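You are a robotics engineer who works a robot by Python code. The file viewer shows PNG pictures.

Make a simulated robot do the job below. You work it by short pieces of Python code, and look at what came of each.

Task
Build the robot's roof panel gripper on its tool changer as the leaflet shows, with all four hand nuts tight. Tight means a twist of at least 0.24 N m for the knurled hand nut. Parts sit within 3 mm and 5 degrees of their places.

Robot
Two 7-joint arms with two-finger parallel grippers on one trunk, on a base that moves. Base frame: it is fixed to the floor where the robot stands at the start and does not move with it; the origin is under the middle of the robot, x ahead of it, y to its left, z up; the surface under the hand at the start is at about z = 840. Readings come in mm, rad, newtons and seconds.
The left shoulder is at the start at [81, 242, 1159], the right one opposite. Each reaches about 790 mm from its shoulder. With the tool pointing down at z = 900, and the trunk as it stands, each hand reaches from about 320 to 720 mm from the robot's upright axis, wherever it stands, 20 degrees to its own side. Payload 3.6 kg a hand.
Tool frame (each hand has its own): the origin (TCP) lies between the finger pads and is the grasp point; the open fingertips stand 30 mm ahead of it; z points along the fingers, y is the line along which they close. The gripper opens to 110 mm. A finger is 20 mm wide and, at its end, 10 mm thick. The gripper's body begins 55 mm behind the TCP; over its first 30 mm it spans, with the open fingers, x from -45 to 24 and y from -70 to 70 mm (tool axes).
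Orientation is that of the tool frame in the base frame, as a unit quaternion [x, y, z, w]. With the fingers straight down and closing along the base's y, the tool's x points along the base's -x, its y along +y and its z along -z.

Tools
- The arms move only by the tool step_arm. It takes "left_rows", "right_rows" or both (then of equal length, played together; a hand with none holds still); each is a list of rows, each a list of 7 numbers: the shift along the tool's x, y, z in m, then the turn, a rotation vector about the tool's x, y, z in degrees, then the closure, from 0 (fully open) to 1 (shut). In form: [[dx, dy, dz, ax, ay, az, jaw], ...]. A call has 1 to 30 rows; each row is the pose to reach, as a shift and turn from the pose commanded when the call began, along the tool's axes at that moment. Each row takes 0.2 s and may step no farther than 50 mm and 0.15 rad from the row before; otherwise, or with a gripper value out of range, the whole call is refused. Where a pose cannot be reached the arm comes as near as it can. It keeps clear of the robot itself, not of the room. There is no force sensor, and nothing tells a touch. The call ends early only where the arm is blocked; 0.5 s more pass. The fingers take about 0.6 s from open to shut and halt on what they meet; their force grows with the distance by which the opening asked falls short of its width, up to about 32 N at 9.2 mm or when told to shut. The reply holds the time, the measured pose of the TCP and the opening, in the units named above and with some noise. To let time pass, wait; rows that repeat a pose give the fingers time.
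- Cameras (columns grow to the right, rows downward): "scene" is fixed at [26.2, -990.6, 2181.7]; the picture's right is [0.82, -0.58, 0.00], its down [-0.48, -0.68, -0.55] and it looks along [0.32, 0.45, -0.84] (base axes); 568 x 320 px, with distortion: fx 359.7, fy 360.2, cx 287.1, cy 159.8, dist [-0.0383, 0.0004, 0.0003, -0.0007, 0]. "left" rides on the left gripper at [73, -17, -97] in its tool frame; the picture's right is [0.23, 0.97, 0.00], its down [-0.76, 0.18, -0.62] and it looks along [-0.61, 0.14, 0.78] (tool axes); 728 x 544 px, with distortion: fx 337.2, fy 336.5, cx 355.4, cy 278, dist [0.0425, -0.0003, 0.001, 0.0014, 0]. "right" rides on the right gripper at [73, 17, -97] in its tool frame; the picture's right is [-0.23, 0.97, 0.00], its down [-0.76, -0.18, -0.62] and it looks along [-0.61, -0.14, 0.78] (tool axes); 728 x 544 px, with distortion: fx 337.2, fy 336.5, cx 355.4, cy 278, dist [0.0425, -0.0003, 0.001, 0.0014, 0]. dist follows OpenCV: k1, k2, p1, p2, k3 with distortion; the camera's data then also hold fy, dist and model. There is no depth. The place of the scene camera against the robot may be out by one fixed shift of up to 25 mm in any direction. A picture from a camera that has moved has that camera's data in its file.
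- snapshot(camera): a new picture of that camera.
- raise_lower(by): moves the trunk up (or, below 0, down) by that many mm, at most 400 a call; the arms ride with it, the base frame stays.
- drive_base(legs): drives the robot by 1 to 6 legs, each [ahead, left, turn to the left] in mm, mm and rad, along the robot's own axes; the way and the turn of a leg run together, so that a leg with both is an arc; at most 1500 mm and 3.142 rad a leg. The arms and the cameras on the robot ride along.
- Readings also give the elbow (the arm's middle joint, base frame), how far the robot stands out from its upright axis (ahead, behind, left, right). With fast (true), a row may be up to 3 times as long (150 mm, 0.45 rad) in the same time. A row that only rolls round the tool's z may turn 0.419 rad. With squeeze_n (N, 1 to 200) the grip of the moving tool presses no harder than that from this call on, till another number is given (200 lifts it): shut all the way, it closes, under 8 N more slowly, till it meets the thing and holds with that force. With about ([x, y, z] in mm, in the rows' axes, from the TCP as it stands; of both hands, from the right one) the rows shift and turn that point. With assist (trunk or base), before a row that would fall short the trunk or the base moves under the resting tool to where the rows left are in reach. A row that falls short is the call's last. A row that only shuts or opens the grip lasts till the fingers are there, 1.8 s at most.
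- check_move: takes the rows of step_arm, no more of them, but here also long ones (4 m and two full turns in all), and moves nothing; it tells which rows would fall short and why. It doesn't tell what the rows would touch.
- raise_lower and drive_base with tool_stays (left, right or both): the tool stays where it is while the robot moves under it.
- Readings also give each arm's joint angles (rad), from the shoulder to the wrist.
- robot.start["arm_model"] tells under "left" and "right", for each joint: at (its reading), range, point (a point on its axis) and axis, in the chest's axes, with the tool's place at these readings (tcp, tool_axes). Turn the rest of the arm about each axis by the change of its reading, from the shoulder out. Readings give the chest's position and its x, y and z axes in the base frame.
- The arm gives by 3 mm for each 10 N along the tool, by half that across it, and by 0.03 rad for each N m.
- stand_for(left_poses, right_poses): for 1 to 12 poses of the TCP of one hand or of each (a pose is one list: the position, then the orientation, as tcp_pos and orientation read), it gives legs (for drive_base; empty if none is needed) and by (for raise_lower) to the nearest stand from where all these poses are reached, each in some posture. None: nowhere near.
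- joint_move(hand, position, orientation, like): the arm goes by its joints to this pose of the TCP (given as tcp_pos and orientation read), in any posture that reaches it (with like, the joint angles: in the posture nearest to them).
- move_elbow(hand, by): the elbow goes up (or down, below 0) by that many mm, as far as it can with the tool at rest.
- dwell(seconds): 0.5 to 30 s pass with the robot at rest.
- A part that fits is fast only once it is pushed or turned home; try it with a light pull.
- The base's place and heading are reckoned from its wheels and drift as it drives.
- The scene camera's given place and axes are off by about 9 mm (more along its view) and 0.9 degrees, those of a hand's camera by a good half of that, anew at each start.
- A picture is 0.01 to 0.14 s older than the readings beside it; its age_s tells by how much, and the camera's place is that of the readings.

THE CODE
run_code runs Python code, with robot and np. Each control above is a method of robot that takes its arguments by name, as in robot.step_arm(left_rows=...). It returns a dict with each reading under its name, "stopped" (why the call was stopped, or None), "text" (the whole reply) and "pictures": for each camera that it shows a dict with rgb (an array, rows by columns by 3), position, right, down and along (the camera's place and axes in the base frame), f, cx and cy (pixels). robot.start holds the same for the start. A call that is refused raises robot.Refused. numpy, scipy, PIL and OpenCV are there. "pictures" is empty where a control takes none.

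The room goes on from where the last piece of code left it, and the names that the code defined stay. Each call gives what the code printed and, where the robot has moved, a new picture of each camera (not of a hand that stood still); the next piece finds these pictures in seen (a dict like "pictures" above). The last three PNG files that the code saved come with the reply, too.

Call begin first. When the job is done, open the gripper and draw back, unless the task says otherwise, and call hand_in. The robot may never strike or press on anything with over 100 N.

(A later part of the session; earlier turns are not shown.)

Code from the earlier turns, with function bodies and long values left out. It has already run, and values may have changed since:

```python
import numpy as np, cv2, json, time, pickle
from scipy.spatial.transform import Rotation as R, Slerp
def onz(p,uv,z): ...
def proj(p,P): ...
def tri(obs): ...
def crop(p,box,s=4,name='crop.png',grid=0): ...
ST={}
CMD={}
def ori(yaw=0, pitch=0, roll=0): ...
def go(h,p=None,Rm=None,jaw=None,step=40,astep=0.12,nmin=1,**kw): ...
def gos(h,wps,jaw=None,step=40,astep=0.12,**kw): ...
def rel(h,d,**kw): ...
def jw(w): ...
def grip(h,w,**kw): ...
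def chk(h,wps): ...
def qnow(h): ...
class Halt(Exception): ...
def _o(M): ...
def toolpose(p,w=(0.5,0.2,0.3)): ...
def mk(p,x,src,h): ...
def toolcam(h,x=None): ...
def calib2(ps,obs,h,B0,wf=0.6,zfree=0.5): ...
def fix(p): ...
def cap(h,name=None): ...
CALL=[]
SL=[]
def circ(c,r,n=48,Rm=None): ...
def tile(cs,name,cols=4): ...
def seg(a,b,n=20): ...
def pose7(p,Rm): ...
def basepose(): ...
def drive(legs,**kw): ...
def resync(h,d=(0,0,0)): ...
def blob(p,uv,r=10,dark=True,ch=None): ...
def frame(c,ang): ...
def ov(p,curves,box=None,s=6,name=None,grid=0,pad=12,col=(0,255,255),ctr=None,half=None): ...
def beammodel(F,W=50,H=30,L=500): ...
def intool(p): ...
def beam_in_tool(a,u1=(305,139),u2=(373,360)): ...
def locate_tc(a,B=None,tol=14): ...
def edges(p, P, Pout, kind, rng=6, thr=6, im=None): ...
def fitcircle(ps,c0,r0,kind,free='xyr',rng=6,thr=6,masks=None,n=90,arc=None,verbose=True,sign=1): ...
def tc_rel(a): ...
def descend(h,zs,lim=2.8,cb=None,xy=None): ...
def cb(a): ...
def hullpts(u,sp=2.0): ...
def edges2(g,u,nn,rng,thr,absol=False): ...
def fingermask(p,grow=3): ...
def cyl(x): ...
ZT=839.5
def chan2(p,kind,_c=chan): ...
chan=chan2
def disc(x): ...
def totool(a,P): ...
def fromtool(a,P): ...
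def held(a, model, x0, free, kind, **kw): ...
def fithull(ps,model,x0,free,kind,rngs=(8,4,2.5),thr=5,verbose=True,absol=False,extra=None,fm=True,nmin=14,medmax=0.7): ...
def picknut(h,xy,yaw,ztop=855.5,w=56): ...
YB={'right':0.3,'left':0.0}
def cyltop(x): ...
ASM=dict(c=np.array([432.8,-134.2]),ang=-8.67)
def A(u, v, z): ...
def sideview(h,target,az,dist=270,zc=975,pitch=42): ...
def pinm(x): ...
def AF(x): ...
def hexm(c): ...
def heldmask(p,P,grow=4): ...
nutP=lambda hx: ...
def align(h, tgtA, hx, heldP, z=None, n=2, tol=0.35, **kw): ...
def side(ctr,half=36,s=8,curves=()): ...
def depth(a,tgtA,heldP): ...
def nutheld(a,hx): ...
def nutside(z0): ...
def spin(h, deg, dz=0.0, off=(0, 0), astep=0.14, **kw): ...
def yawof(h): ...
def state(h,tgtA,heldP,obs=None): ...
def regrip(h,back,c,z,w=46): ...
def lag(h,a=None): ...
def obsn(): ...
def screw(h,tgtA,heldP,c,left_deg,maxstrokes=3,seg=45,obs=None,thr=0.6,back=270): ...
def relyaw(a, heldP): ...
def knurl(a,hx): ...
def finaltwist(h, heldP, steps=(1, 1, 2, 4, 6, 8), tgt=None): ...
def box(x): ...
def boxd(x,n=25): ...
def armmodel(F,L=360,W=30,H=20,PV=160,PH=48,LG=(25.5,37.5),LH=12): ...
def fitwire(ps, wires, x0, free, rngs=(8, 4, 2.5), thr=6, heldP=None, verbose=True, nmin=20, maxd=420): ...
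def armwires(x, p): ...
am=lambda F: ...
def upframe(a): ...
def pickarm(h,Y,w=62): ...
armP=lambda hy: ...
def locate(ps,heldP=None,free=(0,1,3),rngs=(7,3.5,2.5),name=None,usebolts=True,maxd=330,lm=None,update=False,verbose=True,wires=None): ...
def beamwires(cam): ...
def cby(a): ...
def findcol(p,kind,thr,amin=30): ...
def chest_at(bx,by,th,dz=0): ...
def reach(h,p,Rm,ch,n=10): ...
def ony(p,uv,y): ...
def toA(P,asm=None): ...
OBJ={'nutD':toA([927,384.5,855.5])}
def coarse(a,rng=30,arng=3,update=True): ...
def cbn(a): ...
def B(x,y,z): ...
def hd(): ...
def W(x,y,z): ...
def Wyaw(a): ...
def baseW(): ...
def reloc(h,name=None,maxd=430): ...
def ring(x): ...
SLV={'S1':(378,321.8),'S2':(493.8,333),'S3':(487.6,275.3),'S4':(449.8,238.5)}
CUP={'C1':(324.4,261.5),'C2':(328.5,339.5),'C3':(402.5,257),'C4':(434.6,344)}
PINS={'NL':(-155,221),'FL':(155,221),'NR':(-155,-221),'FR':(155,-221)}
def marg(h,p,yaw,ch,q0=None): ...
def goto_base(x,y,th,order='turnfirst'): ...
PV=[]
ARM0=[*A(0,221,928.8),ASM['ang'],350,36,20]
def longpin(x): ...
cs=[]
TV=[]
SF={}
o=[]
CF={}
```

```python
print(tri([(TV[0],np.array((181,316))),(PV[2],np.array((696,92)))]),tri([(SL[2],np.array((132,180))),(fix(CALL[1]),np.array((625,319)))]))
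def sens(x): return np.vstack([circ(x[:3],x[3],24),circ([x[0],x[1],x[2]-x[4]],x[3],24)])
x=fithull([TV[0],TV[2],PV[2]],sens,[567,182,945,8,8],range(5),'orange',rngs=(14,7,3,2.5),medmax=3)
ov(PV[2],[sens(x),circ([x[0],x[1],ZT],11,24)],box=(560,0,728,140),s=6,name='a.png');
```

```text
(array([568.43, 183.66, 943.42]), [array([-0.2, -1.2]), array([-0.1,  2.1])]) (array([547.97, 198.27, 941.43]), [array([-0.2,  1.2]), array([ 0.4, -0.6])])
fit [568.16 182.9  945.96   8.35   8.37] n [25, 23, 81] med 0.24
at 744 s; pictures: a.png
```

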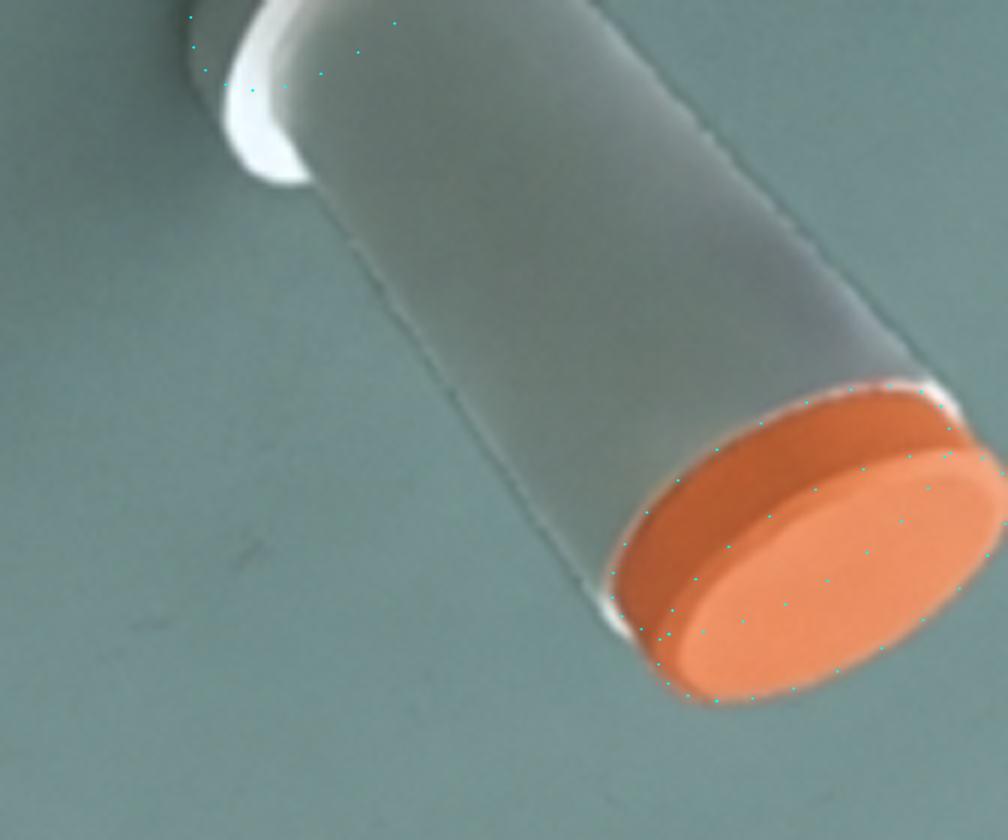

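```python
OBJ['sensor']=toA([568.2,182.9,ZT])
for k,x in CF.items(): OBJ[k]=toA([x[0],x[1],876.7])
def pickround(h,key,yaw,model,x0f,kind,ztop,zg,w,wmin,hover=45,lift=70,thr=3,safe=1070,medmax=1.0,squeeze=None):
    c=A(*OBJ[key])
    p0=CMD[h][0];zs=max(p0[2],safe) if np.linalg.norm(p0[:2]-c[:2])>150 else max(p0[2],zg+hover)
    gos(h,[(np.r_[p0[:2],zs],None),(np.r_[c[:2],zs],ori(yaw)),(np.r_[c[:2],zg+hover],None)],jaw=jw(w),verbose=False)
    a=cap(h);x=fithull([a],model,x0f(c,ztop),[0,1],kind,rngs=(9,5,2.5),thr=thr,medmax=medmax,nmin=20);d=totool(a,x[:3]);print('in tool',d)
    if np.linalg.norm(x[:2]-c[:2])>7: print('moved?');raise Halt()
    tgt=CMD[h][0]+CMD[h][1].apply([d[0],d[1]-YB[h],0]);tgt[2]=zg
    go(h,tgt,step=12)
    a=cap(h);x=fithull([a],model,x,[0,1],kind,rngs=(6,3,2.5),thr=thr,medmax=medmax,nmin=20);d=totool(a,x[:3]);print('in tool',d);c1=ov(a,[model(x)],ctr=x[:3],half=80,s=3.2)
    if abs(d[1])>2.5 or abs(d[0])>3: raise Halt()
    grip(h,0,**({} if squeeze is None else dict(squeeze_n=squeeze)))
    if ST[h+'_gripper_width']<wmin: raise Halt()
    x0=np.array(x0f([-d[0],0],-d[2]));a=cap(h);x1,q=held(a,model,x0,[0,1],kind,rngs=(6,3,2.5),thr=thr,medmax=3)
    rel(h,[0,0,20],step=7,verbose=False);rel(h,[0,0,lift-20],step=25)
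    a=cap(h);x2,q=held(a,model,x1,[0,1],kind,rngs=(6,3,2.5),thr=thr,medmax=3)
    tile([c1,ov(q,[model(x2)],ctr=x2[:3],half=80,s=3.2)],'a.png',2);return x2
def picksleeve(key): return pickround('left',key,Wyaw(0),disc,lambda c,z:[c[0],c[1],z,5.5],'dark',885,895,34,15)
hs=picksleeve('S3')
```

```text
fit [509.17 260.2  885.     5.5 ] n [33] med 0.16
in tool [ 2.33 -0.17 54.34]
left pos [508.9 260.5 898. ] ypr [-1.49 -0.    0.  ] w 34.1 err [0.95 0.82 3.  ] [0.   0.   0.18] t 747.7
fit [508.91 260.06 885.     5.5 ] n [36] med 0.19
in tool [-0.64 -0.3  11.36]
left pos [508.5 260.  896.2] ypr [-1.49 -0.    0.  ] w 18.4 err [0.55 0.32 1.2 ] [0.   0.   0.18] t 748.9
fit [  0.77   0.03 -11.36   5.5 ] n [28] med 0.18
left pos [508.8 258.6 965.5] ypr [-1.49 -0.    0.  ] w 18.4 err [ 0.85 -1.08  0.5 ] [0.   0.   0.18] t 750.8
fit [  0.78   0.08 -11.36   5.5 ] n [27] med 0.24
at 751 s; pictures: scene, left, a.png
```

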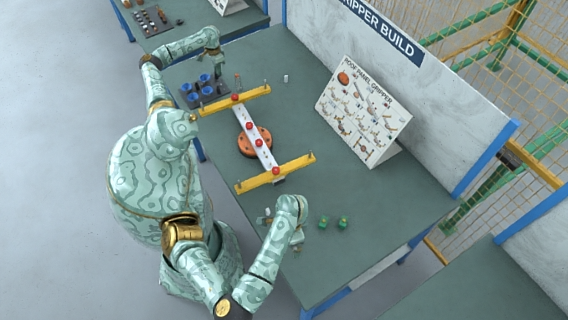

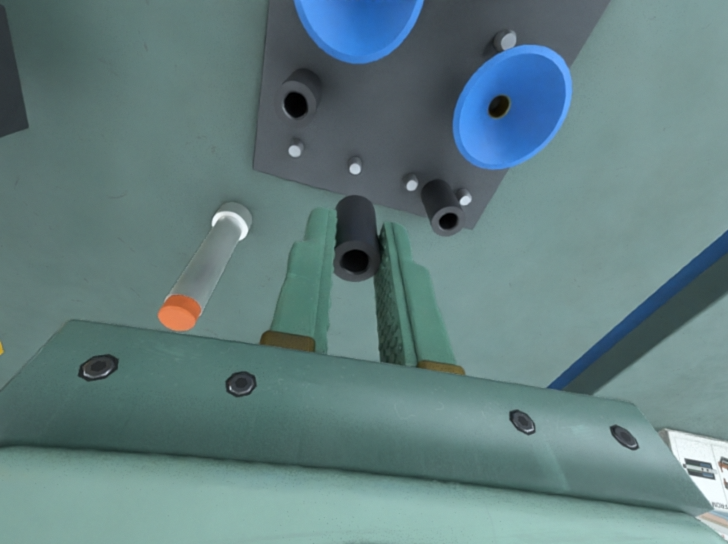

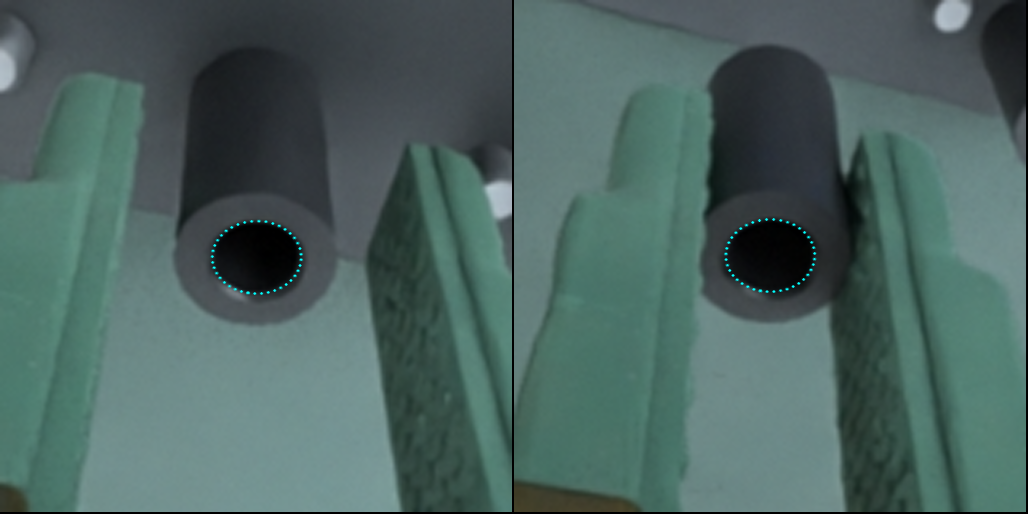

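```python
ARMS={221:np.array([0,221,0.]),-221:np.array([0,-221,0.])}
def pinloc(a,key,heldP,zfree=False,verbose=False,rngs=(9,4,2.5)):
    u,v=PINS[key];y=fitwire([a],armwires,[*A(0,v,928.8),ASM['ang'],350,36,20],[0,1,3]+([2] if zfree else []),maxd=250,heldP=heldP,verbose=verbose,nmin=40,rngs=rngs)
    return frame(y[:3],y[3])
def armalign(h,key,hx,heldP,z,n=3,tol=0.45,name=None):
    u=PINS[key][0]
    for i in range(n+1):
        a=cap(h);F=pinloc(a,key,heldP,verbose=(i==0));d=totool(a,F([u,0,52]));e=np.array([d[0]+hx[0],d[1]-hx[1],0]);print('  pin top in tool',d,'offset',e[:2])
        if i==n or (np.linalg.norm(e)<tol and abs(CMD[h][0][2]-z)<.01): break
        p=CMD[h][0]+CMD[h][1].apply(e)*[1,1,0]*(1 if i==0 else 0.8)
        if i>0: go(h,np.r_[p[:2],z+3],step=10,verbose=False)
        go(h,np.r_[p[:2],z],step=10,verbose=False)
    if name: ov(a,[circ(F([u,0,0]),5,16),circ(F([u,0,52]),4,16)]+am(F)[:6],ctr=F([u,0,30]),half=90,s=4,name=name)
    return a,e
slvP=lambda hs: cyltop([hs[0],hs[1],hs[2],10,40])
def sleevefit(hs):
    a=cap('left');x,q=held(a,cyltop,[hs[0],hs[1],hs[2],9.8,40],[0,1,2],'dark',rngs=(4,2.5),absol=True,thr=3,medmax=2);return x
go('left',np.r_[CMD['left'][0][:2],1075])
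go('left',A(155,221,1060),ori(ASM['ang']-60))
print(hs,sleevefit(hs))
a,e=armalign('left','FL',hs,slvP(hs),1037,name='a.png')
```

```text
left pos [ 508.8  258.4 1074.8] ypr [-1.49 -0.    0.  ] w 18.4 err [ 0.85 -1.28 -0.2 ] [0.   0.   0.18] t 751.8
left pos [ 637.8   40.7 1060.7] ypr [-70.46   0.16  -0.03] w 18.4 err [-0.35 -0.11  0.7 ] [-0.16 -0.03  0.11] t 754.4
fit [-0.4  -0.17 -8.83  9.8  40.  ] n [48] med 0.09
[  0.78   0.08 -11.36   5.5 ] [-0.4  -0.17 -8.83  9.8  40.  ]
wire [485.44  69.34 928.8  -10.8  350.    36.    20.  ] n 51 med 0.07
  pin top in tool [ 0.62 -0.03 79.51] offset [ 1.39 -0.11]
  pin top in tool [-2.19 -0.39 55.42] offset [-1.41 -0.46]
  pin top in tool [ 0.41  0.09 55.41] offset [1.19 0.01]
  pin top in tool [-0.61 -0.55 56.04] offset [ 0.16 -0.63]
at 758 s; pictures: scene, left, a.png
```

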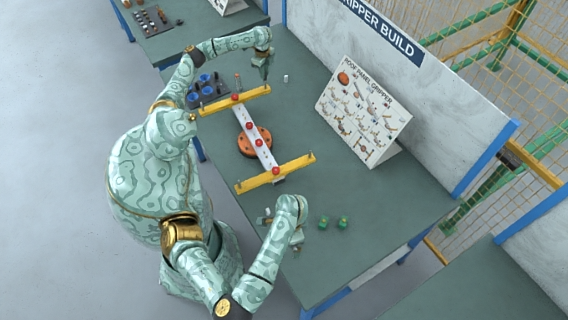

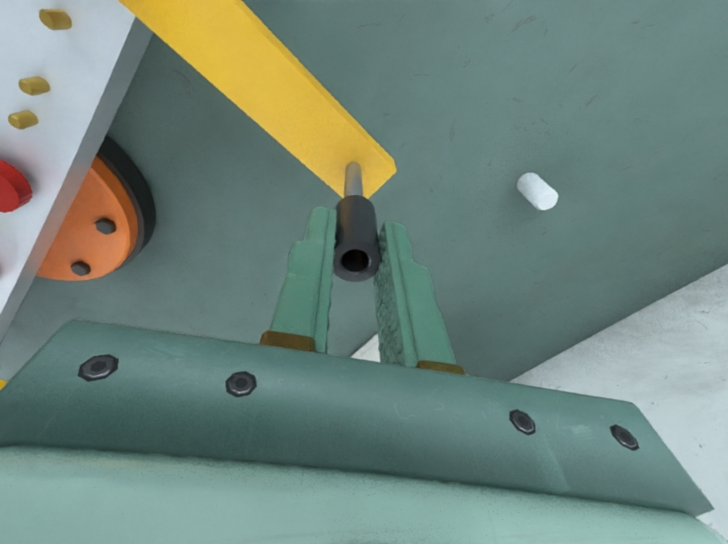

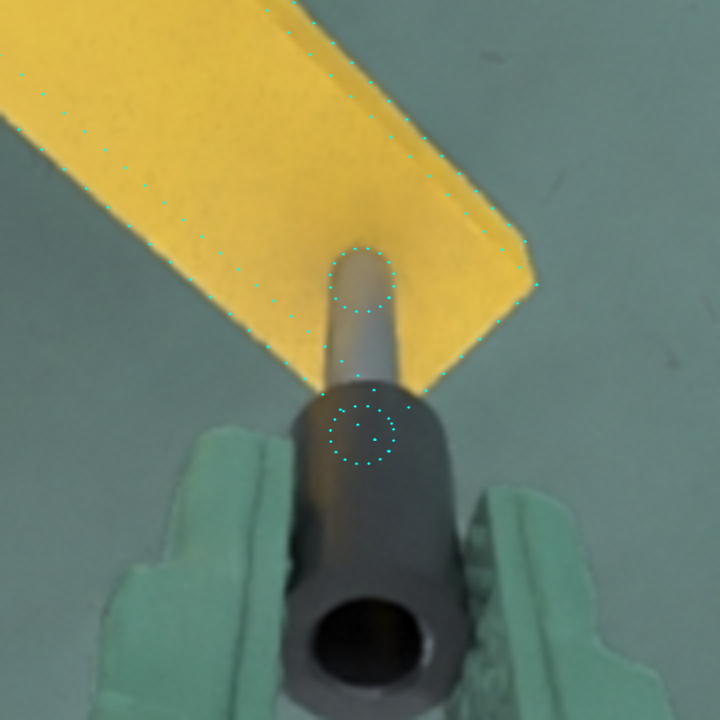

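```python
hs=np.array([0.2,0,-10,5.5])
def cbs(key,hs):
    def f(a):
        try: d=totool(a,pinloc(a,key,slvP(hs),rngs=(5,2.5))([PINS[key][0],0,52]))
        except Halt: d=None
        try: x=held(a,disc,hs,[0,1],'dark',rngs=(6,3,2.5),thr=3,verbose=False,medmax=3)[0][:2]
        except Halt: x=None
        return d,x
    return f
rel('left',CMD['left'][1].apply([-0.3,-0.4,0])+[0,0,-3],verbose=False)
ok=descend('left',[1031,1028,1025,1020,1010,1000,990,984,981,979,977],lim=2.6,cb=cbs('FL',hs))
```

```text
z 1031.0 lag [-0.91 -0.85 -1.29] [-0.13 -0.04  0.21] w 18.4 (array([-0.55,  0.94, 49.35]), array([-0.25, -0.14]))
z 1028.0 lag [ 0.06 -0.57 -0.72] [-0.09  0.    0.2 ] w 18.4 (array([-0.27, -0.13, 46.72]), array([-0.27, -0.12]))
z 1025.0 lag [-0.33 -1.12 -1.03] [-0.03  0.06  0.19] w 18.4 (array([-0.3 ,  0.3 , 43.52]), array([-0.26, -0.1 ]))
z 1020.0 lag [-0.18 -0.76 -1.74] [ 0.07 -0.04  0.22] w 18.4 (array([-0.2 ,  0.26, 38.05]), array([-0.26, -0.17]))
z 1010.0 lag [-0.35  0.07 -0.73] [-0.2  -0.01  0.18] w 18.4 (array([-0.37,  0.15, 28.72]), array([-0.26, -0.17]))
z 1000.0 lag [ 0.6  -1.36 -0.69] [-0.17  0.01  0.21] w 18.4 (array([-0.47,  0.18, 18.75]), array([-0.38, -0.2 ]))
z 990.0 lag [-0.36 -0.36 -0.21] [-0.15  0.01  0.15] w 18.4 (array([-0.4 , -0.16,  9.06]), array([ 1.24, -0.48]))
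z 984.0 lag [ 0.11  0.11 -0.25] [-0.11  0.01  0.17] w 18.4 (array([-0.61, -0.25,  3.04]), array([-0.72, -0.79]))
z 981.0 lag [ 0.2  -0.21 -0.18] [-0.15  0.03  0.14] w 18.4 (array([-0.51, -0.45,  0.09]), array([-0.7 , -0.73]))
z 979.0 lag [0.25 0.   1.73] [-0.15 -0.05  0.16] w 18.4 (array([-0.68, -0.32, -0.66]), array([-0.78, -0.76]))
z 977.0 lag [ 0.14 -0.05  3.72] [-0.1  -0.14  0.16] w 18.4 (array([-0.36, -0.46, -1.35]), array([-0.8, -0.8]))
resting
at 765 s; pictures: scene, left
```

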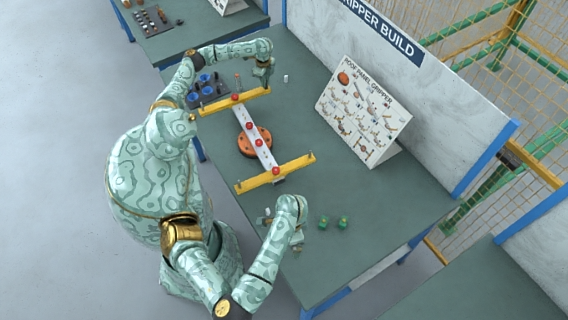

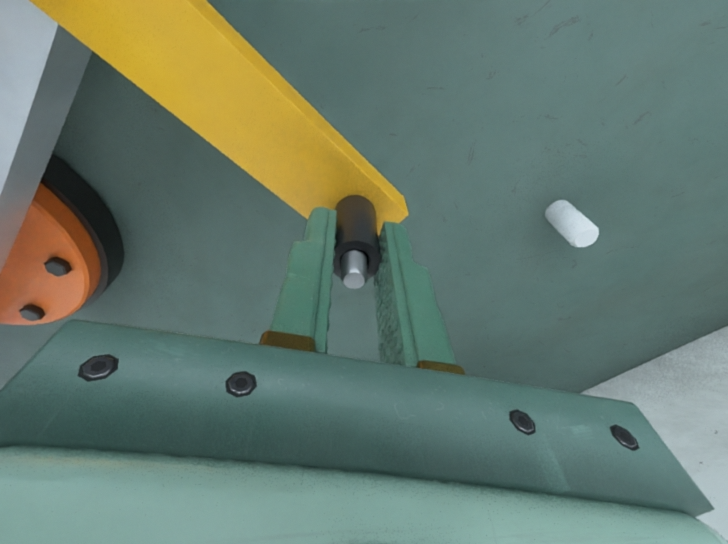

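```python
def probe(h,zs,cb=None):
    for z in zs:
        go(h,np.r_[CMD[h][0][:2],z],verbose=False,step=10);a=cap(h);e,er=lag(h,a)
        print('z %.1f'%z,'lag',e,'true z %.1f'%(z+e[2]),'w',ST[h+'_gripper_width'],cb(a) if cb else '')
def imgz(key,heldP):
    # tool height over the cross arm from the picture alone (x,y,z,angle free)
    return lambda a: totool(a,pinloc(a,key,heldP,zfree=True,rngs=(5,2.5))([PINS[key][0],0,0]))
def endrow(a):
    g=chan(a,'yellow');m=(g>60)[150:260,385:440];return m.sum()
cbp=lambda a:(imgz('FL',slvP(hs))(a),endrow(a))
probe('left',[977,975,973.5,978,981,983,985,981,978],cbp)
```

```text
z 977.0 lag [ 0.49 -0.2   3.27] true z 980.3 w 18.4 (array([ 0.07, -0.77, 49.94]), np.int64(697))
z 975.0 lag [-0.47  0.34  5.28] true z 980.3 w 18.4 (array([ 0.09, -0.79, 49.91]), np.int64(712))
z 973.5 lag [-0.58  0.34  6.76] true z 980.3 w 18.4 (array([ 0.11, -0.78, 49.87]), np.int64(699))
z 978.0 lag [0.93 0.24 2.61] true z 980.6 w 18.4 (array([ 0.06, -0.79, 50.  ]), np.int64(704))
z 981.0 lag [ 0.96  0.17 -0.29] true z 980.7 w 18.4 (array([ 0.02, -0.75, 50.05]), np.int64(688))
z 983.0 lag [ 0.42 -0.41 -0.03] true z 983.0 w 18.4 (array([-0.04, -0.76, 52.63]), np.int64(697))
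z 985.0 lag [ 0.1  -1.   -0.07] true z 984.9 w 18.4 (array([-0.01, -0.77, 54.85]), np.int64(693))
z 981.0 lag [-0.15  0.31  0.42] true z 981.4 w 18.4 (array([-0.02, -0.79, 51.56]), np.int64(692))
z 978.0 lag [ 0.3  -0.7   1.89] true z 979.9 w 18.4 (array([ 0.06, -0.83, 49.95]), np.int64(685))
at 769 s; pictures: scene
```

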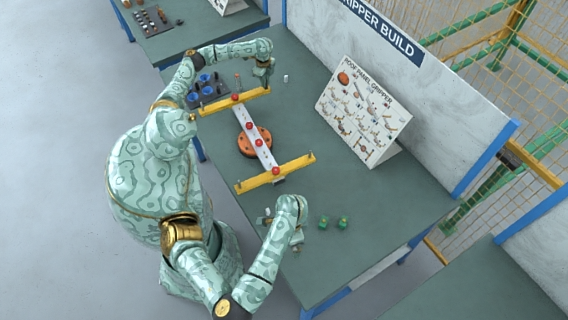

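```python
def release(h,w,z,up=70):
    go(h,np.r_[CMD[h][0][:2],z],verbose=False);grip(h,w,verbose=False);rel(h,[0,0,up],step=20,verbose=False)
release('left',34,980,90)
a=cap('left');crop(a,(260,60,460,240),3,'b.png')
def pinloc(a,key,heldP,zfree=False,verbose=False,rngs=(9,4,2.5)):
    u,v=PINS[key];y=fitwire([a],armwires,[*A(0,v,ZA),ASM['ang']-0.15,350,36,20],[0,1,3],maxd=250,heldP=heldP,verbose=verbose,nmin=40,rngs=rngs)
    if zfree: y=fitwire([a],armwires,y,[0,1,2,3],maxd=250,heldP=heldP,verbose=False,nmin=40,rngs=(2.5,))
    return frame(y[:3],y[3])
ZA=929.8
hs=picksleeve('S4')
```

```text
fit [475.18 223.62 885.     5.5 ] n [33] med 0.16
in tool [ 0.85 -0.25 55.54]
left pos [473.2 223.  895.3] ypr [-1.72  0.11  0.  ] w 34.1 err [-0.92 -0.02  0.3 ] [-0.   -0.11 -0.05] t 776.1
fit [473.9  223.58 885.     5.5 ] n [34] med 0.26
in tool [-0.14  0.29 10.28]
left pos [472.9 222.6 895.7] ypr [-1.72  0.11  0.12] w 18.4 err [-1.22 -0.42  0.7 ] [ 0.11 -0.12 -0.05] t 776.6
fit [  0.42  -0.14 -10.28   5.5 ] n [27] med 0.25
left pos [472.5 223.8 965.5] ypr [-1.6   0.11  0.  ] w 18.4 err [-1.62  0.78  0.5 ] [-0.   -0.11  0.06] t 778.3
fit [  0.4   -0.08 -10.28   5.5 ] n [29] med 0.24
at 778 s; pictures: scene, left, b.png, a.png
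```

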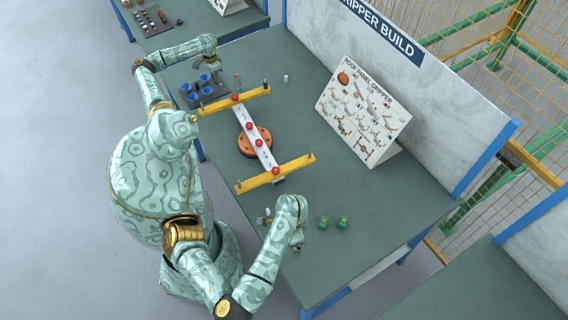

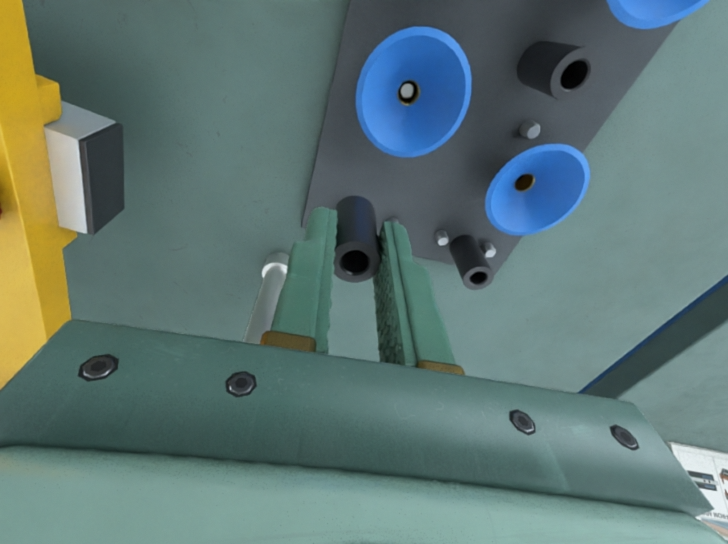

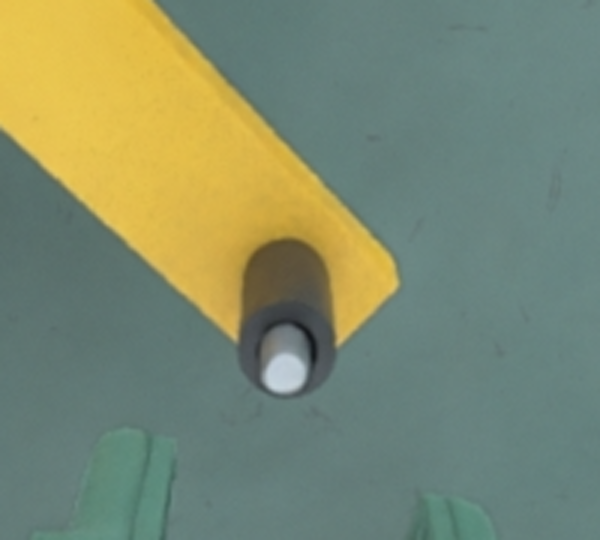

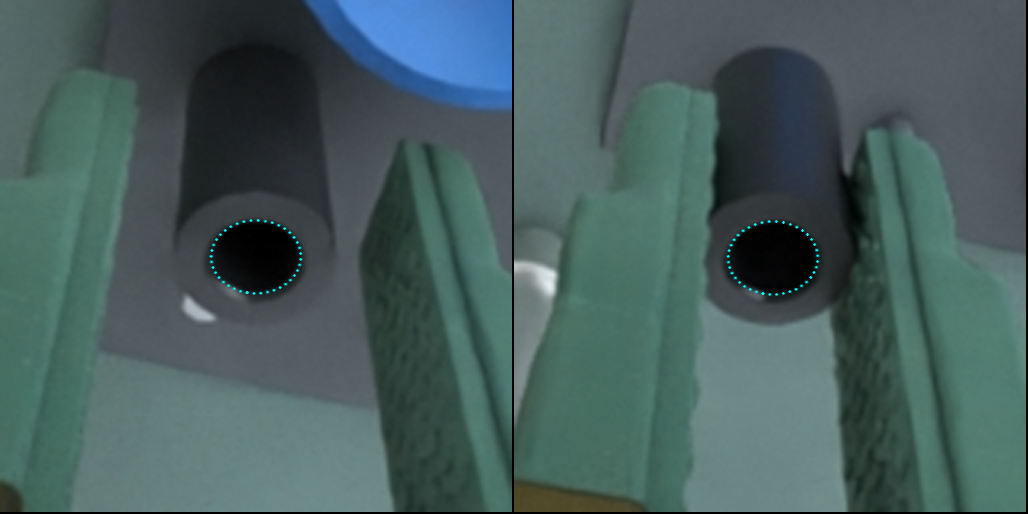

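```python
def placesleeve(key,hs,yaw):
    h='left';u,v=PINS[key];dz=-hs[2]-10
    gos(h,[(np.r_[CMD[h][0][:2],1075],None),(A(u,v,1075),ori(ASM['ang']+yaw)),(A(u,v,1060),None)],verbose=False);print(qnow(h),ST['left_elbow'])
    a,e=armalign(h,key,hs,slvP(hs),1037+dz,tol=0.55)
    c1=ov(a,[],ctr=A(u,v,960),half=80,s=3.2)
    ok=descend(h,[z+dz for z in(1032,1029,1026,1020,1005,990)],lim=2.8,cb=cbs(key,hs))
    if not ok: print('!!! caught on the pin');raise Halt()
    descend(h,[z+dz for z in(982,979,976.5)],lim=2.8,cb=imgz(key,slvP(hs)))
    d=imgz(key,slvP(hs))(cap(h));print('gap under sleeve',d[2]+hs[2]-40)
    if abs(d[2]+hs[2]-40)>2: raise Halt()
    release(h,34,980+dz,90);a=cap(h);tile([c1,ov(a,[],ctr=A(u,v,950),half=80,s=3.2)],'b.png',2)
placesleeve('FR',hs,-60)
```

```text
[ 1.74  0.17 -1.21  1.09  2.32 -2.41  0.95] [448.3, -141.9, 1166.0]
wire [ 404.98 -363.06  929.8   -10.66  350.     36.     20.  ] n 52 med 0.06
  pin top in tool [ 1.99  0.38 78.74] offset [2.4  0.46]
  pin top in tool [-1.71  1.65 55.72] offset [-1.31  1.73]
  pin top in tool [-0.7  -0.14 55.59] offset [-0.3  -0.05]
z 1032.3 lag [-0.47 -0.11  1.01] [ 0.06  0.01 -0.09] w 18.4 (array([ 0.27, -0.85, 51.14]), array([ 0.38, -0.15]))
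z 1029.3 lag [0.08 0.47 1.35] [ 0.1  -0.04 -0.07] w 18.4 (array([-0.06, -0.65, 48.37]), array([ 0.39, -0.15]))
z 1026.3 lag [-0.03 -0.1  -0.19] [ 0.13  0.19 -0.14] w 18.4 (array([-0.07, -0.49, 44.36]), array([ 0.31, -0.07]))
!!! WIRE FIT FAILED
z 1020.3 lag [-0.56  1.04  0.79] [ 0.08  0.09 -0.04] w 18.4 (None, array([ 0.4 , -0.18]))
!!! WIRE FIT FAILED
z 1005.3 lag [-0.68  1.24  1.42] [ 0.28  0.15 -0.04] w 18.4 (None, array([ 0.37, -0.1 ]))
z 990.3 lag [-0.21 -0.2   0.94] [ 0.12 -0.   -0.09] w 18.4 (array([ 0.07, -0.33,  9.1 ]), array([ 0.34, -0.25]))
!!! WIRE FIT FAILED
Traceback (most recent call last):
  File "code37", line 9, in descend
    print('z %.1f'%z,'lag',e,er,'w',ST[h+'_gripper_width'],cb(a) if cb else '')
                                                           ~~^^^
  File "code110", line 8, in <lambda>
    return lambda a: totool(a,pinloc(a,key,heldP,zfree=True,rngs=(5,2.5))([PINS[key][0],0,0]))
                              ~~~~~~^^^^^^^^^^^^^^^^^^^^^^^^^^^^^^^^^^^^^
  File "code111", line 7, in pinloc
    u,v=PINS[key];y=fitwire([a],armwires,[*A(0,v,ZA),ASM['ang']-0.15,350,36,20],[0,1,3],maxd=250,heldP=heldP,verbose=verbose,nmin=40,rngs=rngs)
                    ~~~~~~~^^^^^^^^^^^^^^^^^^^^^^^^^^^^^^^^^^^^^^^^^^^^^^^^^^^^^^^^^^^^^^^^^^^^^^^^^^^^^^^^^^^^^^^^^^^^^^^^^^^^^^^^^^^^^^^^^^^^
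  File "code66", line 14, in fitwire
    if sum(len(e[2]) for e in E)<nmin: print('!!! WIRE FIT FAILED');raise Halt()
                                                                    ^^^^^^^^^^^^
Halt
at 790 s; pictures: scene, left
```

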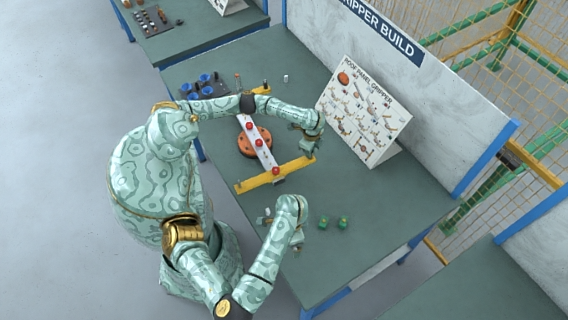

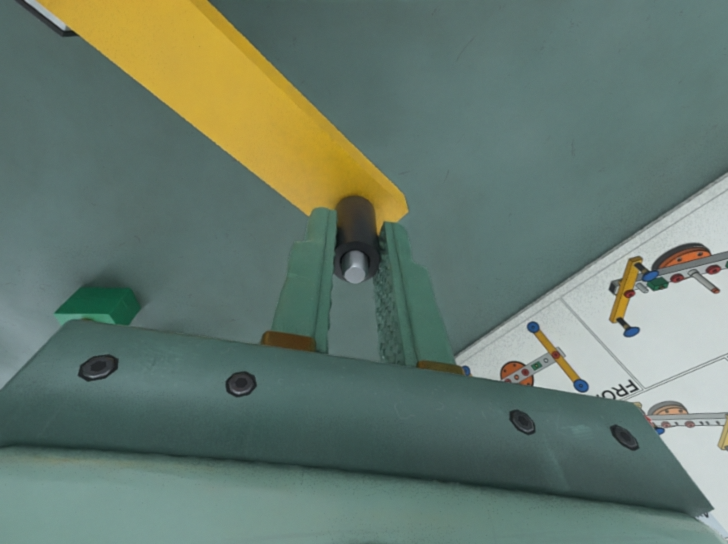

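```python
def armwires(x,p):
    F=frame(x[:3],x[3]);L,W_,H=x[4:7];c=R.from_euler('z',-x[3],degrees=True).apply(p['position']-x[:3]);out=[]
    for s in(1,-1):
        z=-H if s*c[1]>W_/2 else 0
        xs=np.r_[np.linspace(-L/2+2,-45,110),np.linspace(45,L/2-2,110)]
        P=np.c_[xs,0*xs+s*W_/2,0*xs+z];out.append((F(P),F(P+[0,s,0]),'yellow'))
        z=-H if s*c[0]>L/2 else 0;ys=np.linspace(-W_/2+1.5,W_/2-1.5,34)
        P=np.c_[0*ys+s*L/2,ys,0*ys+z];out.append((F(P),F(P+[s,0,0]),'yellow'))
    return out
descend('left',[979,977],lim=2.8,cb=imgz('FR',slvP(hs)))
release('left',34,980.3,90)
a=cap('left');ov(a,[],ctr=A(155,-221,950),half=80,s=3.2,name='b.png')
hs=picksleeve('S2')
```

```text
z 979.0 lag [-0.02 -0.69  0.84] [ 0.11 -0.08 -0.05] w 18.4 [-0.49 -0.29 51.2 ]
!!! WIRE FIT FAILED
Traceback (most recent call last):
  File "code37", line 9, in descend
    print('z %.1f'%z,'lag',e,er,'w',ST[h+'_gripper_width'],cb(a) if cb else '')
                                                           ~~^^^
  File "code110", line 8, in <lambda>
    return lambda a: totool(a,pinloc(a,key,heldP,zfree=True,rngs=(5,2.5))([PINS[key][0],0,0]))
                              ~~~~~~^^^^^^^^^^^^^^^^^^^^^^^^^^^^^^^^^^^^^
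  File "code111", line 7, in pinloc
    u,v=PINS[key];y=fitwire([a],armwires,[*A(0,v,ZA),ASM['ang']-0.15,350,36,20],[0,1,3],maxd=250,heldP=heldP,verbose=verbose,nmin=40,rngs=rngs)
                    ~~~~~~~^^^^^^^^^^^^^^^^^^^^^^^^^^^^^^^^^^^^^^^^^^^^^^^^^^^^^^^^^^^^^^^^^^^^^^^^^^^^^^^^^^^^^^^^^^^^^^^^^^^^^^^^^^^^^^^^^^^^
  File "code66", line 14, in fitwire
    if sum(len(e[2]) for e in E)<nmin: print('!!! WIRE FIT FAILED');raise Halt()
                                                                    ^^^^^^^^^^^^
Halt
at 791 s; pictures: scene, left
```

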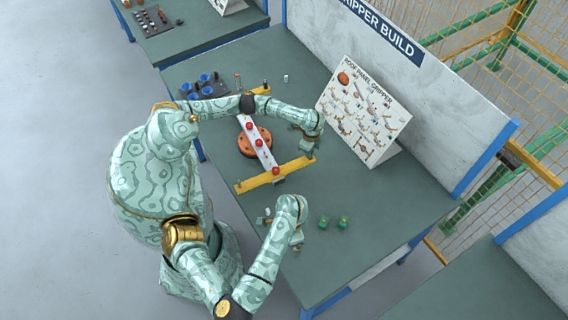

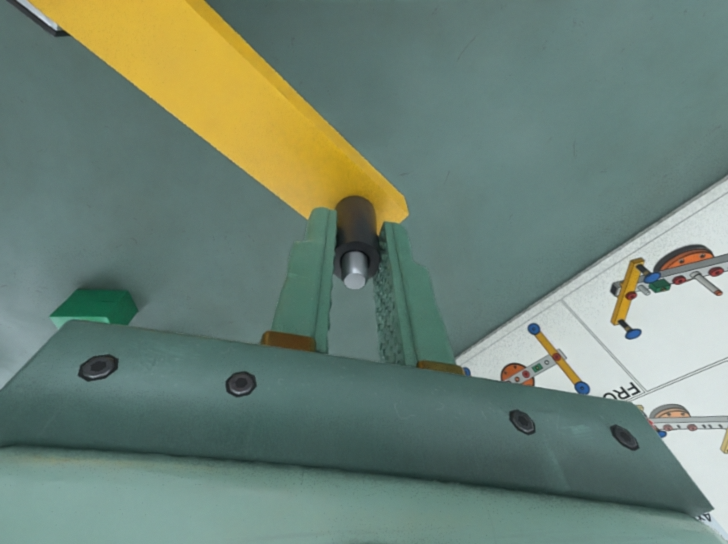

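```python
def pinloc(a,key,heldP,zfree=False,verbose=False,rngs=None):
    u,v=PINS[key];y=fitwire([a],armwires,[*A(0,v,ZA),ASM['ang']-0.15,350,36,20],[0,1],maxd=250,heldP=heldP,verbose=False,nmin=40,rngs=(14,7))
    y=fitwire([a],armwires,y,[0,1,3],maxd=250,heldP=heldP,verbose=verbose,nmin=40,rngs=(4,2.5))
    if zfree: y=fitwire([a],armwires,y,[0,1,2,3],maxd=250,heldP=heldP,verbose=False,nmin=40,rngs=(2.5,))
    return frame(y[:3],y[3])
a=cap('left');print(lag('left',a),imgz('FR',slvP(hs))(a));pinloc(a,'FR',slvP(hs),verbose=True)
release('left',34,980.0,90)
a=cap('left');ov(a,[],ctr=A(155,-221,950),half=80,s=3.2,name='b.png')
hs=picksleeve('S2')
```

```text
(array([0.4 , 0.24, 2.69]), array([-0.1 , -0.25, -0.02])) [  8.08 -14.93  50.62]
wire [ 397.84 -360.61  929.8   -10.99  350.     36.     20.  ] n 176 med 0.45
fit [518.57 318.02 885.     5.5 ] n [33] med 0.15
in tool [-0.66  1.34 54.46]
left pos [520.  319.2 894.9] ypr [-1.72  0.12 -0.11] w 33.6 err [ 0.14  0.04 -0.1 ] [-0.12 -0.11 -0.05] t 800.0
fit [517.68 318.27 885.     5.5 ] n [39] med 0.15
in tool [ 1.86 -1.33  9.52]
left pos [520.4 318.6 896.3] ypr [-1.72  0.12 -0.11] w 18.8 err [ 0.54 -0.56  1.3 ] [-0.12 -0.11 -0.05] t 800.5
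fit [-2.16  0.08 -9.52  5.5 ] n [27] med 0.07
left pos [520.6 319.3 965.2] ypr [-1.72  0.12 -0.11] w 18.8 err [0.74 0.14 0.2 ] [-0.12 -0.11 -0.05] t 802.5
fit [-2.16  0.13 -9.52  5.5 ] n [26] med 0.1
at 802 s; pictures: scene, left, b.png, a.png
```

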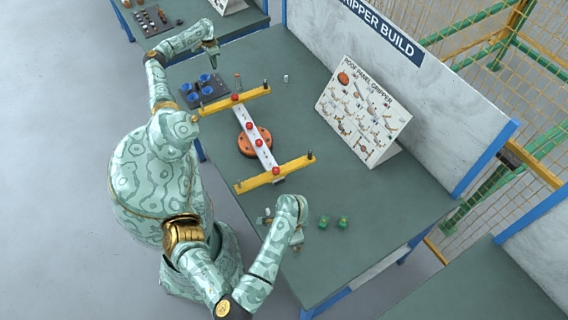

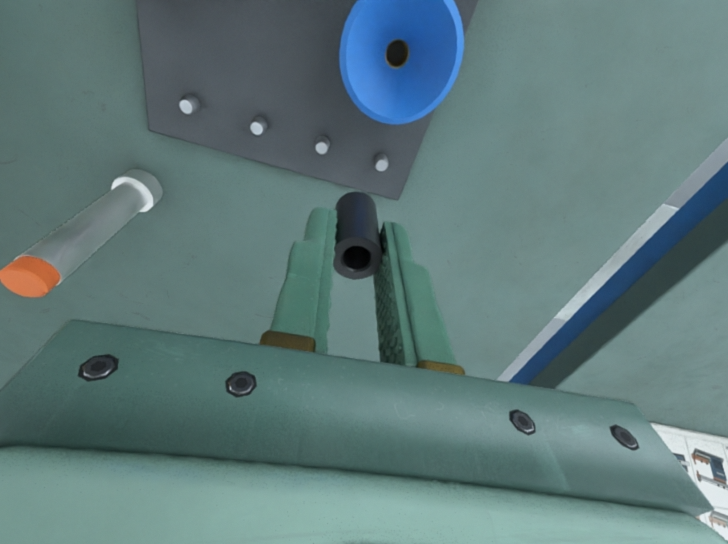

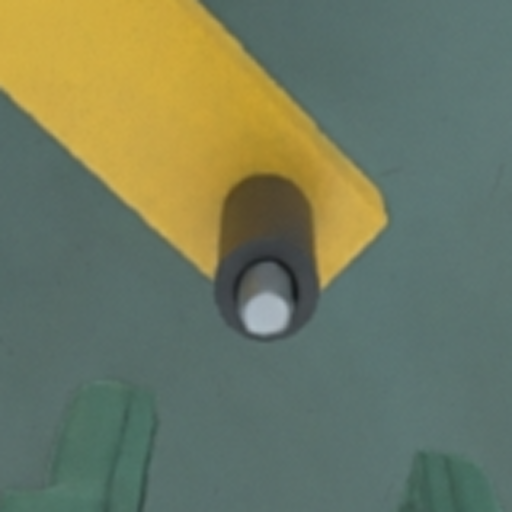

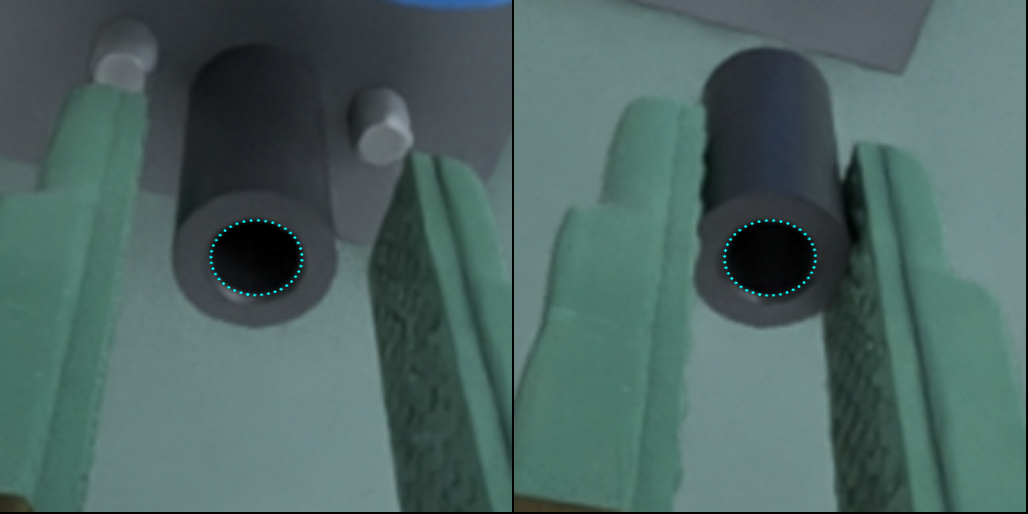

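```python
gos('left',[(np.r_[CMD['left'][0][:2],1085],None),(A(60,80,1085),ori(ASM['ang']))],verbose=False)
p,th=baseW();goto_base(p[0]-90,p[1],th)
a=cap('left');coarse(a,rng=12,arng=1);locate(a,slvP(hs),update=True,rngs=(6,4,2.5),maxd=430)
for yaw in(-60,-90,-120): print(yaw,chk('left',[(A(-155,-221,1075),ori(ASM['ang']+yaw)),(A(-155,-221,980),ori(ASM['ang']+yaw))]))
```

```text
legs [[-85.0, -29.58, 0.0]]
['t: 806.9', 'trunk travel left (down, up): [-273.0, 490.0]', 'robot x, y, heading: [-111.1, -241.2, -0.366]', 'stands out: [493.0, 311.0, 587.0, 581.0]'] None
left pos [ 427.7  -77.  1087.8] ypr [-10.78  -0.11  -0.01] w 18.8 err [2.68 4.34 2.8 ] [ 0.01  0.11 -0.1 ] t 806.9
right pos [ 156.7 -668.  1120.5] ypr [-20.98   0.2    0.15] w 109.6 err [2.16 3.93 0.1 ] [ 0.07 -0.25 -0.01] t 806.9
left pos [ 427.3  -77.  1086.9] ypr [-10.78  -0.23  -0.02] w 18.8 err [-0.4  0.  -0.9] [ 0.02  0.23 -0.1 ] t 807.8
right pos [ 158.5 -667.9 1120.3] ypr [-20.98   0.09   0.13] w 109.6 err [ 0.1 -0.1  0.1] [ 0.09 -0.13 -0.01] t 808.1
coarse 1811.0 [6. 4.] 0.0
locate [ 446.05 -148.06    0.    -10.63] d [-1.64 -0.43] [0, 104.4, -104.4, 128.4, -128.4, 169, -169] bolts 2 edge pts 231 med 0.28
-60 every row is in reach
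-90 every row is in reach
-120 every row is in reach
at 808 s; pictures: scene, right, left
```

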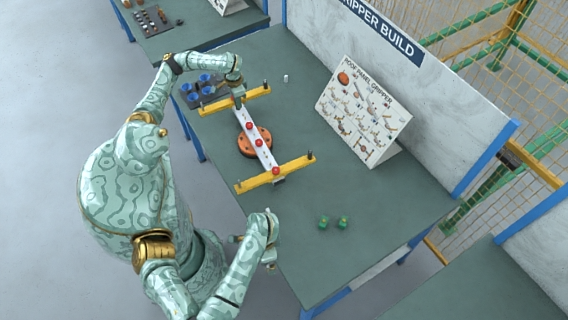

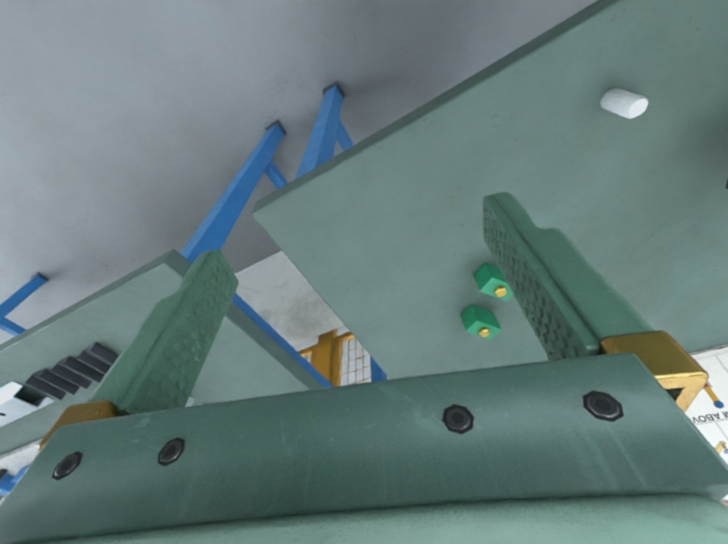

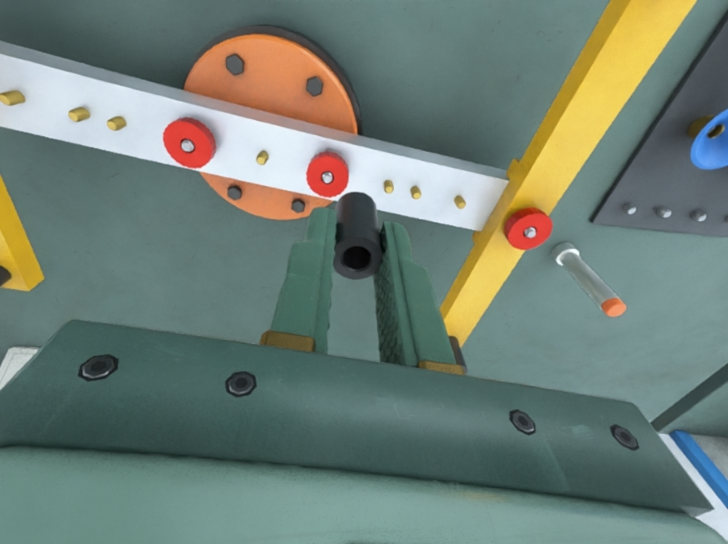

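```python
def pinloc(a,key,heldP,zfree=False,verbose=False,rngs=None):
    u,v=PINS[key];y0=np.array([*A(0,v,ZA),ASM['ang']-0.15,350,36,20])
    if key in PINC: y0[:2]=PINC[key][:2]-R.from_euler('z',y0[3],degrees=True).apply([u,0,0])[:2]
    y=fitwire([a],armwires,y0,[0,1,3] if key in PINC else [0,1],maxd=250,heldP=heldP,verbose=False,nmin=40,rngs=(6,) if key in PINC else (10,6))
    y=fitwire([a],armwires,y,[0,1,3],maxd=250,heldP=heldP,verbose=verbose,nmin=40,rngs=(4,2.5))
    if np.linalg.norm(frame(y[:3],y[3])([u,0,0])[:2]-A(u,v,0)[:2])>7: print('!!! arm fit far off',y);raise Halt()
    if zfree: y=fitwire([a],armwires,y,[0,1,2,3],maxd=250,heldP=heldP,verbose=False,nmin=40,rngs=(2.5,))
    F=frame(y[:3],y[3])
    if verbose: PINC[key]=F([u,0,0])
    return F
PINC={}
def safe(f):
    def g(a):
        try: return f(a)
        except Halt: return None
    return g
def placesleeve(key,hs,yaw):
    h='left';u,v=PINS[key];dz=-hs[2]-10;PINC.pop(key,None)
    gos(h,[(np.r_[CMD[h][0][:2],1075],None),(A(u,v,1075),ori(ASM['ang']+yaw)),(A(u,v,1060),None)],verbose=False);print(qnow(h),ST['left_elbow'])
    a,e=armalign(h,key,hs,slvP(hs),1038+dz,tol=0.55)
    c1=ov(a,[],ctr=A(u,v,960),half=80,s=3.2)
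    ok=descend(h,[z+dz for z in(1033,1030,1027,1020,1005,990)],lim=2.8,cb=cbs(key,hs))
    if not ok: print('!!! caught on the pin');raise Halt()
    ok=descend(h,[z+dz for z in(982,979,977,975.5)],lim=2.4,cb=safe(imgz(key,slvP(hs))))
    release(h,34,980+dz,90);a=cap(h);tile([c1,ov(a,[],ctr=A(u,v,950),half=80,s=3.2)],'b.png',2)
placesleeve('NR',hs,-70)
```

```text
[ 1.77  0.35 -1.29  2.04  2.57 -2.29  1.52] [368.4, -80.9, 1175.5]
!!! WIRE FIT FAILED
Traceback (most recent call last):
  File "code116", line 21, in placesleeve
    a,e=armalign(h,key,hs,slvP(hs),1038+dz,tol=0.55)
        ~~~~~~~~^^^^^^^^^^^^^^^^^^^^^^^^^^^^^^^^^^^^
  File "code108", line 9, in armalign
    a=cap(h);F=pinloc(a,key,heldP,verbose=(i==0));d=totool(a,F([u,0,52]));e=np.array([d[0]+hx[0],d[1]-hx[1],0]);print('  pin top in tool',d,'offset',e[:2])
               ~~~~~~^^^^^^^^^^^^^^^^^^^^^^^^^^^^
  File "code116", line 5, in pinloc
    y=fitwire([a],armwires,y0,[0,1,3] if key in PINC else [0,1],maxd=250,heldP=heldP,verbose=False,nmin=40,rngs=(6,) if key in PINC else (10,6))
  File "code66", line 14, in fitwire
    if sum(len(e[2]) for e in E)<nmin: print('!!! WIRE FIT FAILED');raise Halt()
                                                                    ^^^^^^^^^^^^
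Halt
at 811 s; pictures: scene, left
```

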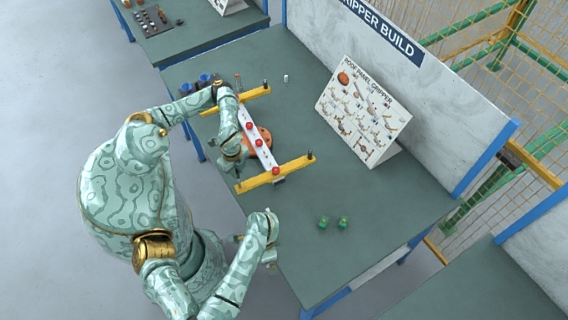

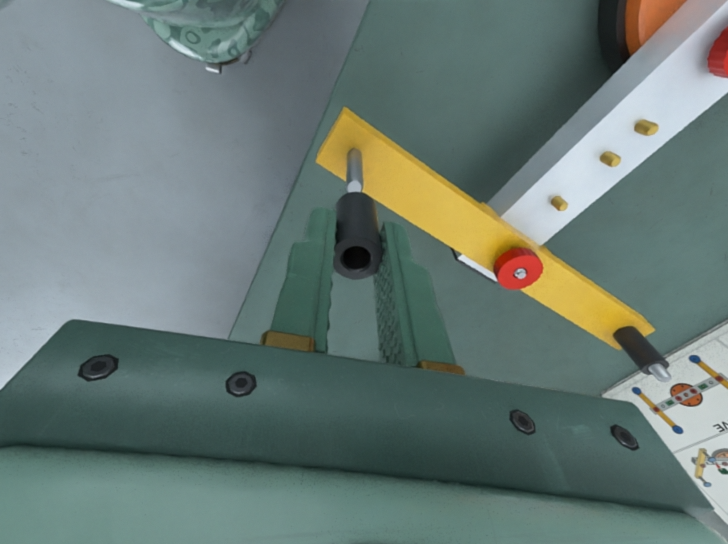

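```python
_fw=fitwire
def fitwire(*a,**k):
    if k.get('maxd')==250: k['maxd']=305
    return _fw(*a,**k)
placesleeve('NR',hs,-70)
```

```text
[ 1.78  0.34 -1.3   2.04  2.57 -2.28  1.51] [370.1, -79.8, 1180.3]
wire [ 405.43 -364.18  929.8   -10.89  350.     36.     20.  ] n 230 med 0.1
  pin top in tool [ 1.65  1.58 78.38] offset [-0.51  1.45]
  pin top in tool [ 1.04  0.37 56.36] offset [-1.12  0.24]
  pin top in tool [ 1.94 -0.83 56.45] offset [-0.22 -0.97]
  pin top in tool [ 2.54  0.56 56.52] offset [0.39 0.42]
z 1032.5 lag [0.78 0.58 0.66] [0.19 0.19 0.07] w 18.8 (array([ 2.33, -0.03, 51.17]), array([-1.94, -0.39]))
z 1029.5 lag [-0.77 -0.12  1.27] [ 0.22  0.16 -0.09] w 18.8 (array([ 2.13,  0.36, 48.57]), array([-1.92, -0.41]))
z 1026.5 lag [0.45 0.86 0.12] [ 0.31  0.28 -0.09] w 18.8 (array([ 2.38, -0.  , 44.81]), array([-1.93, -0.42]))
z 1019.5 lag [0.16 0.54 2.87] [ 0.29  0.24 -0.06] w 18.8 (array([ 2.11, -0.17, 39.62]), array([-1.92, -0.43]))
resting
!!! caught on the pin
Traceback (most recent call last):
  File "code117", line 6, in <module>
    placesleeve('NR',hs,-70)
    ~~~~~~~~~~~^^^^^^^^^^^^^
  File "code116", line 24, in placesleeve
    if not ok: print('!!! caught on the pin');raise Halt()
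                                              ^^^^^^^^^^^^
Halt
at 818 s; pictures: scene, left
```

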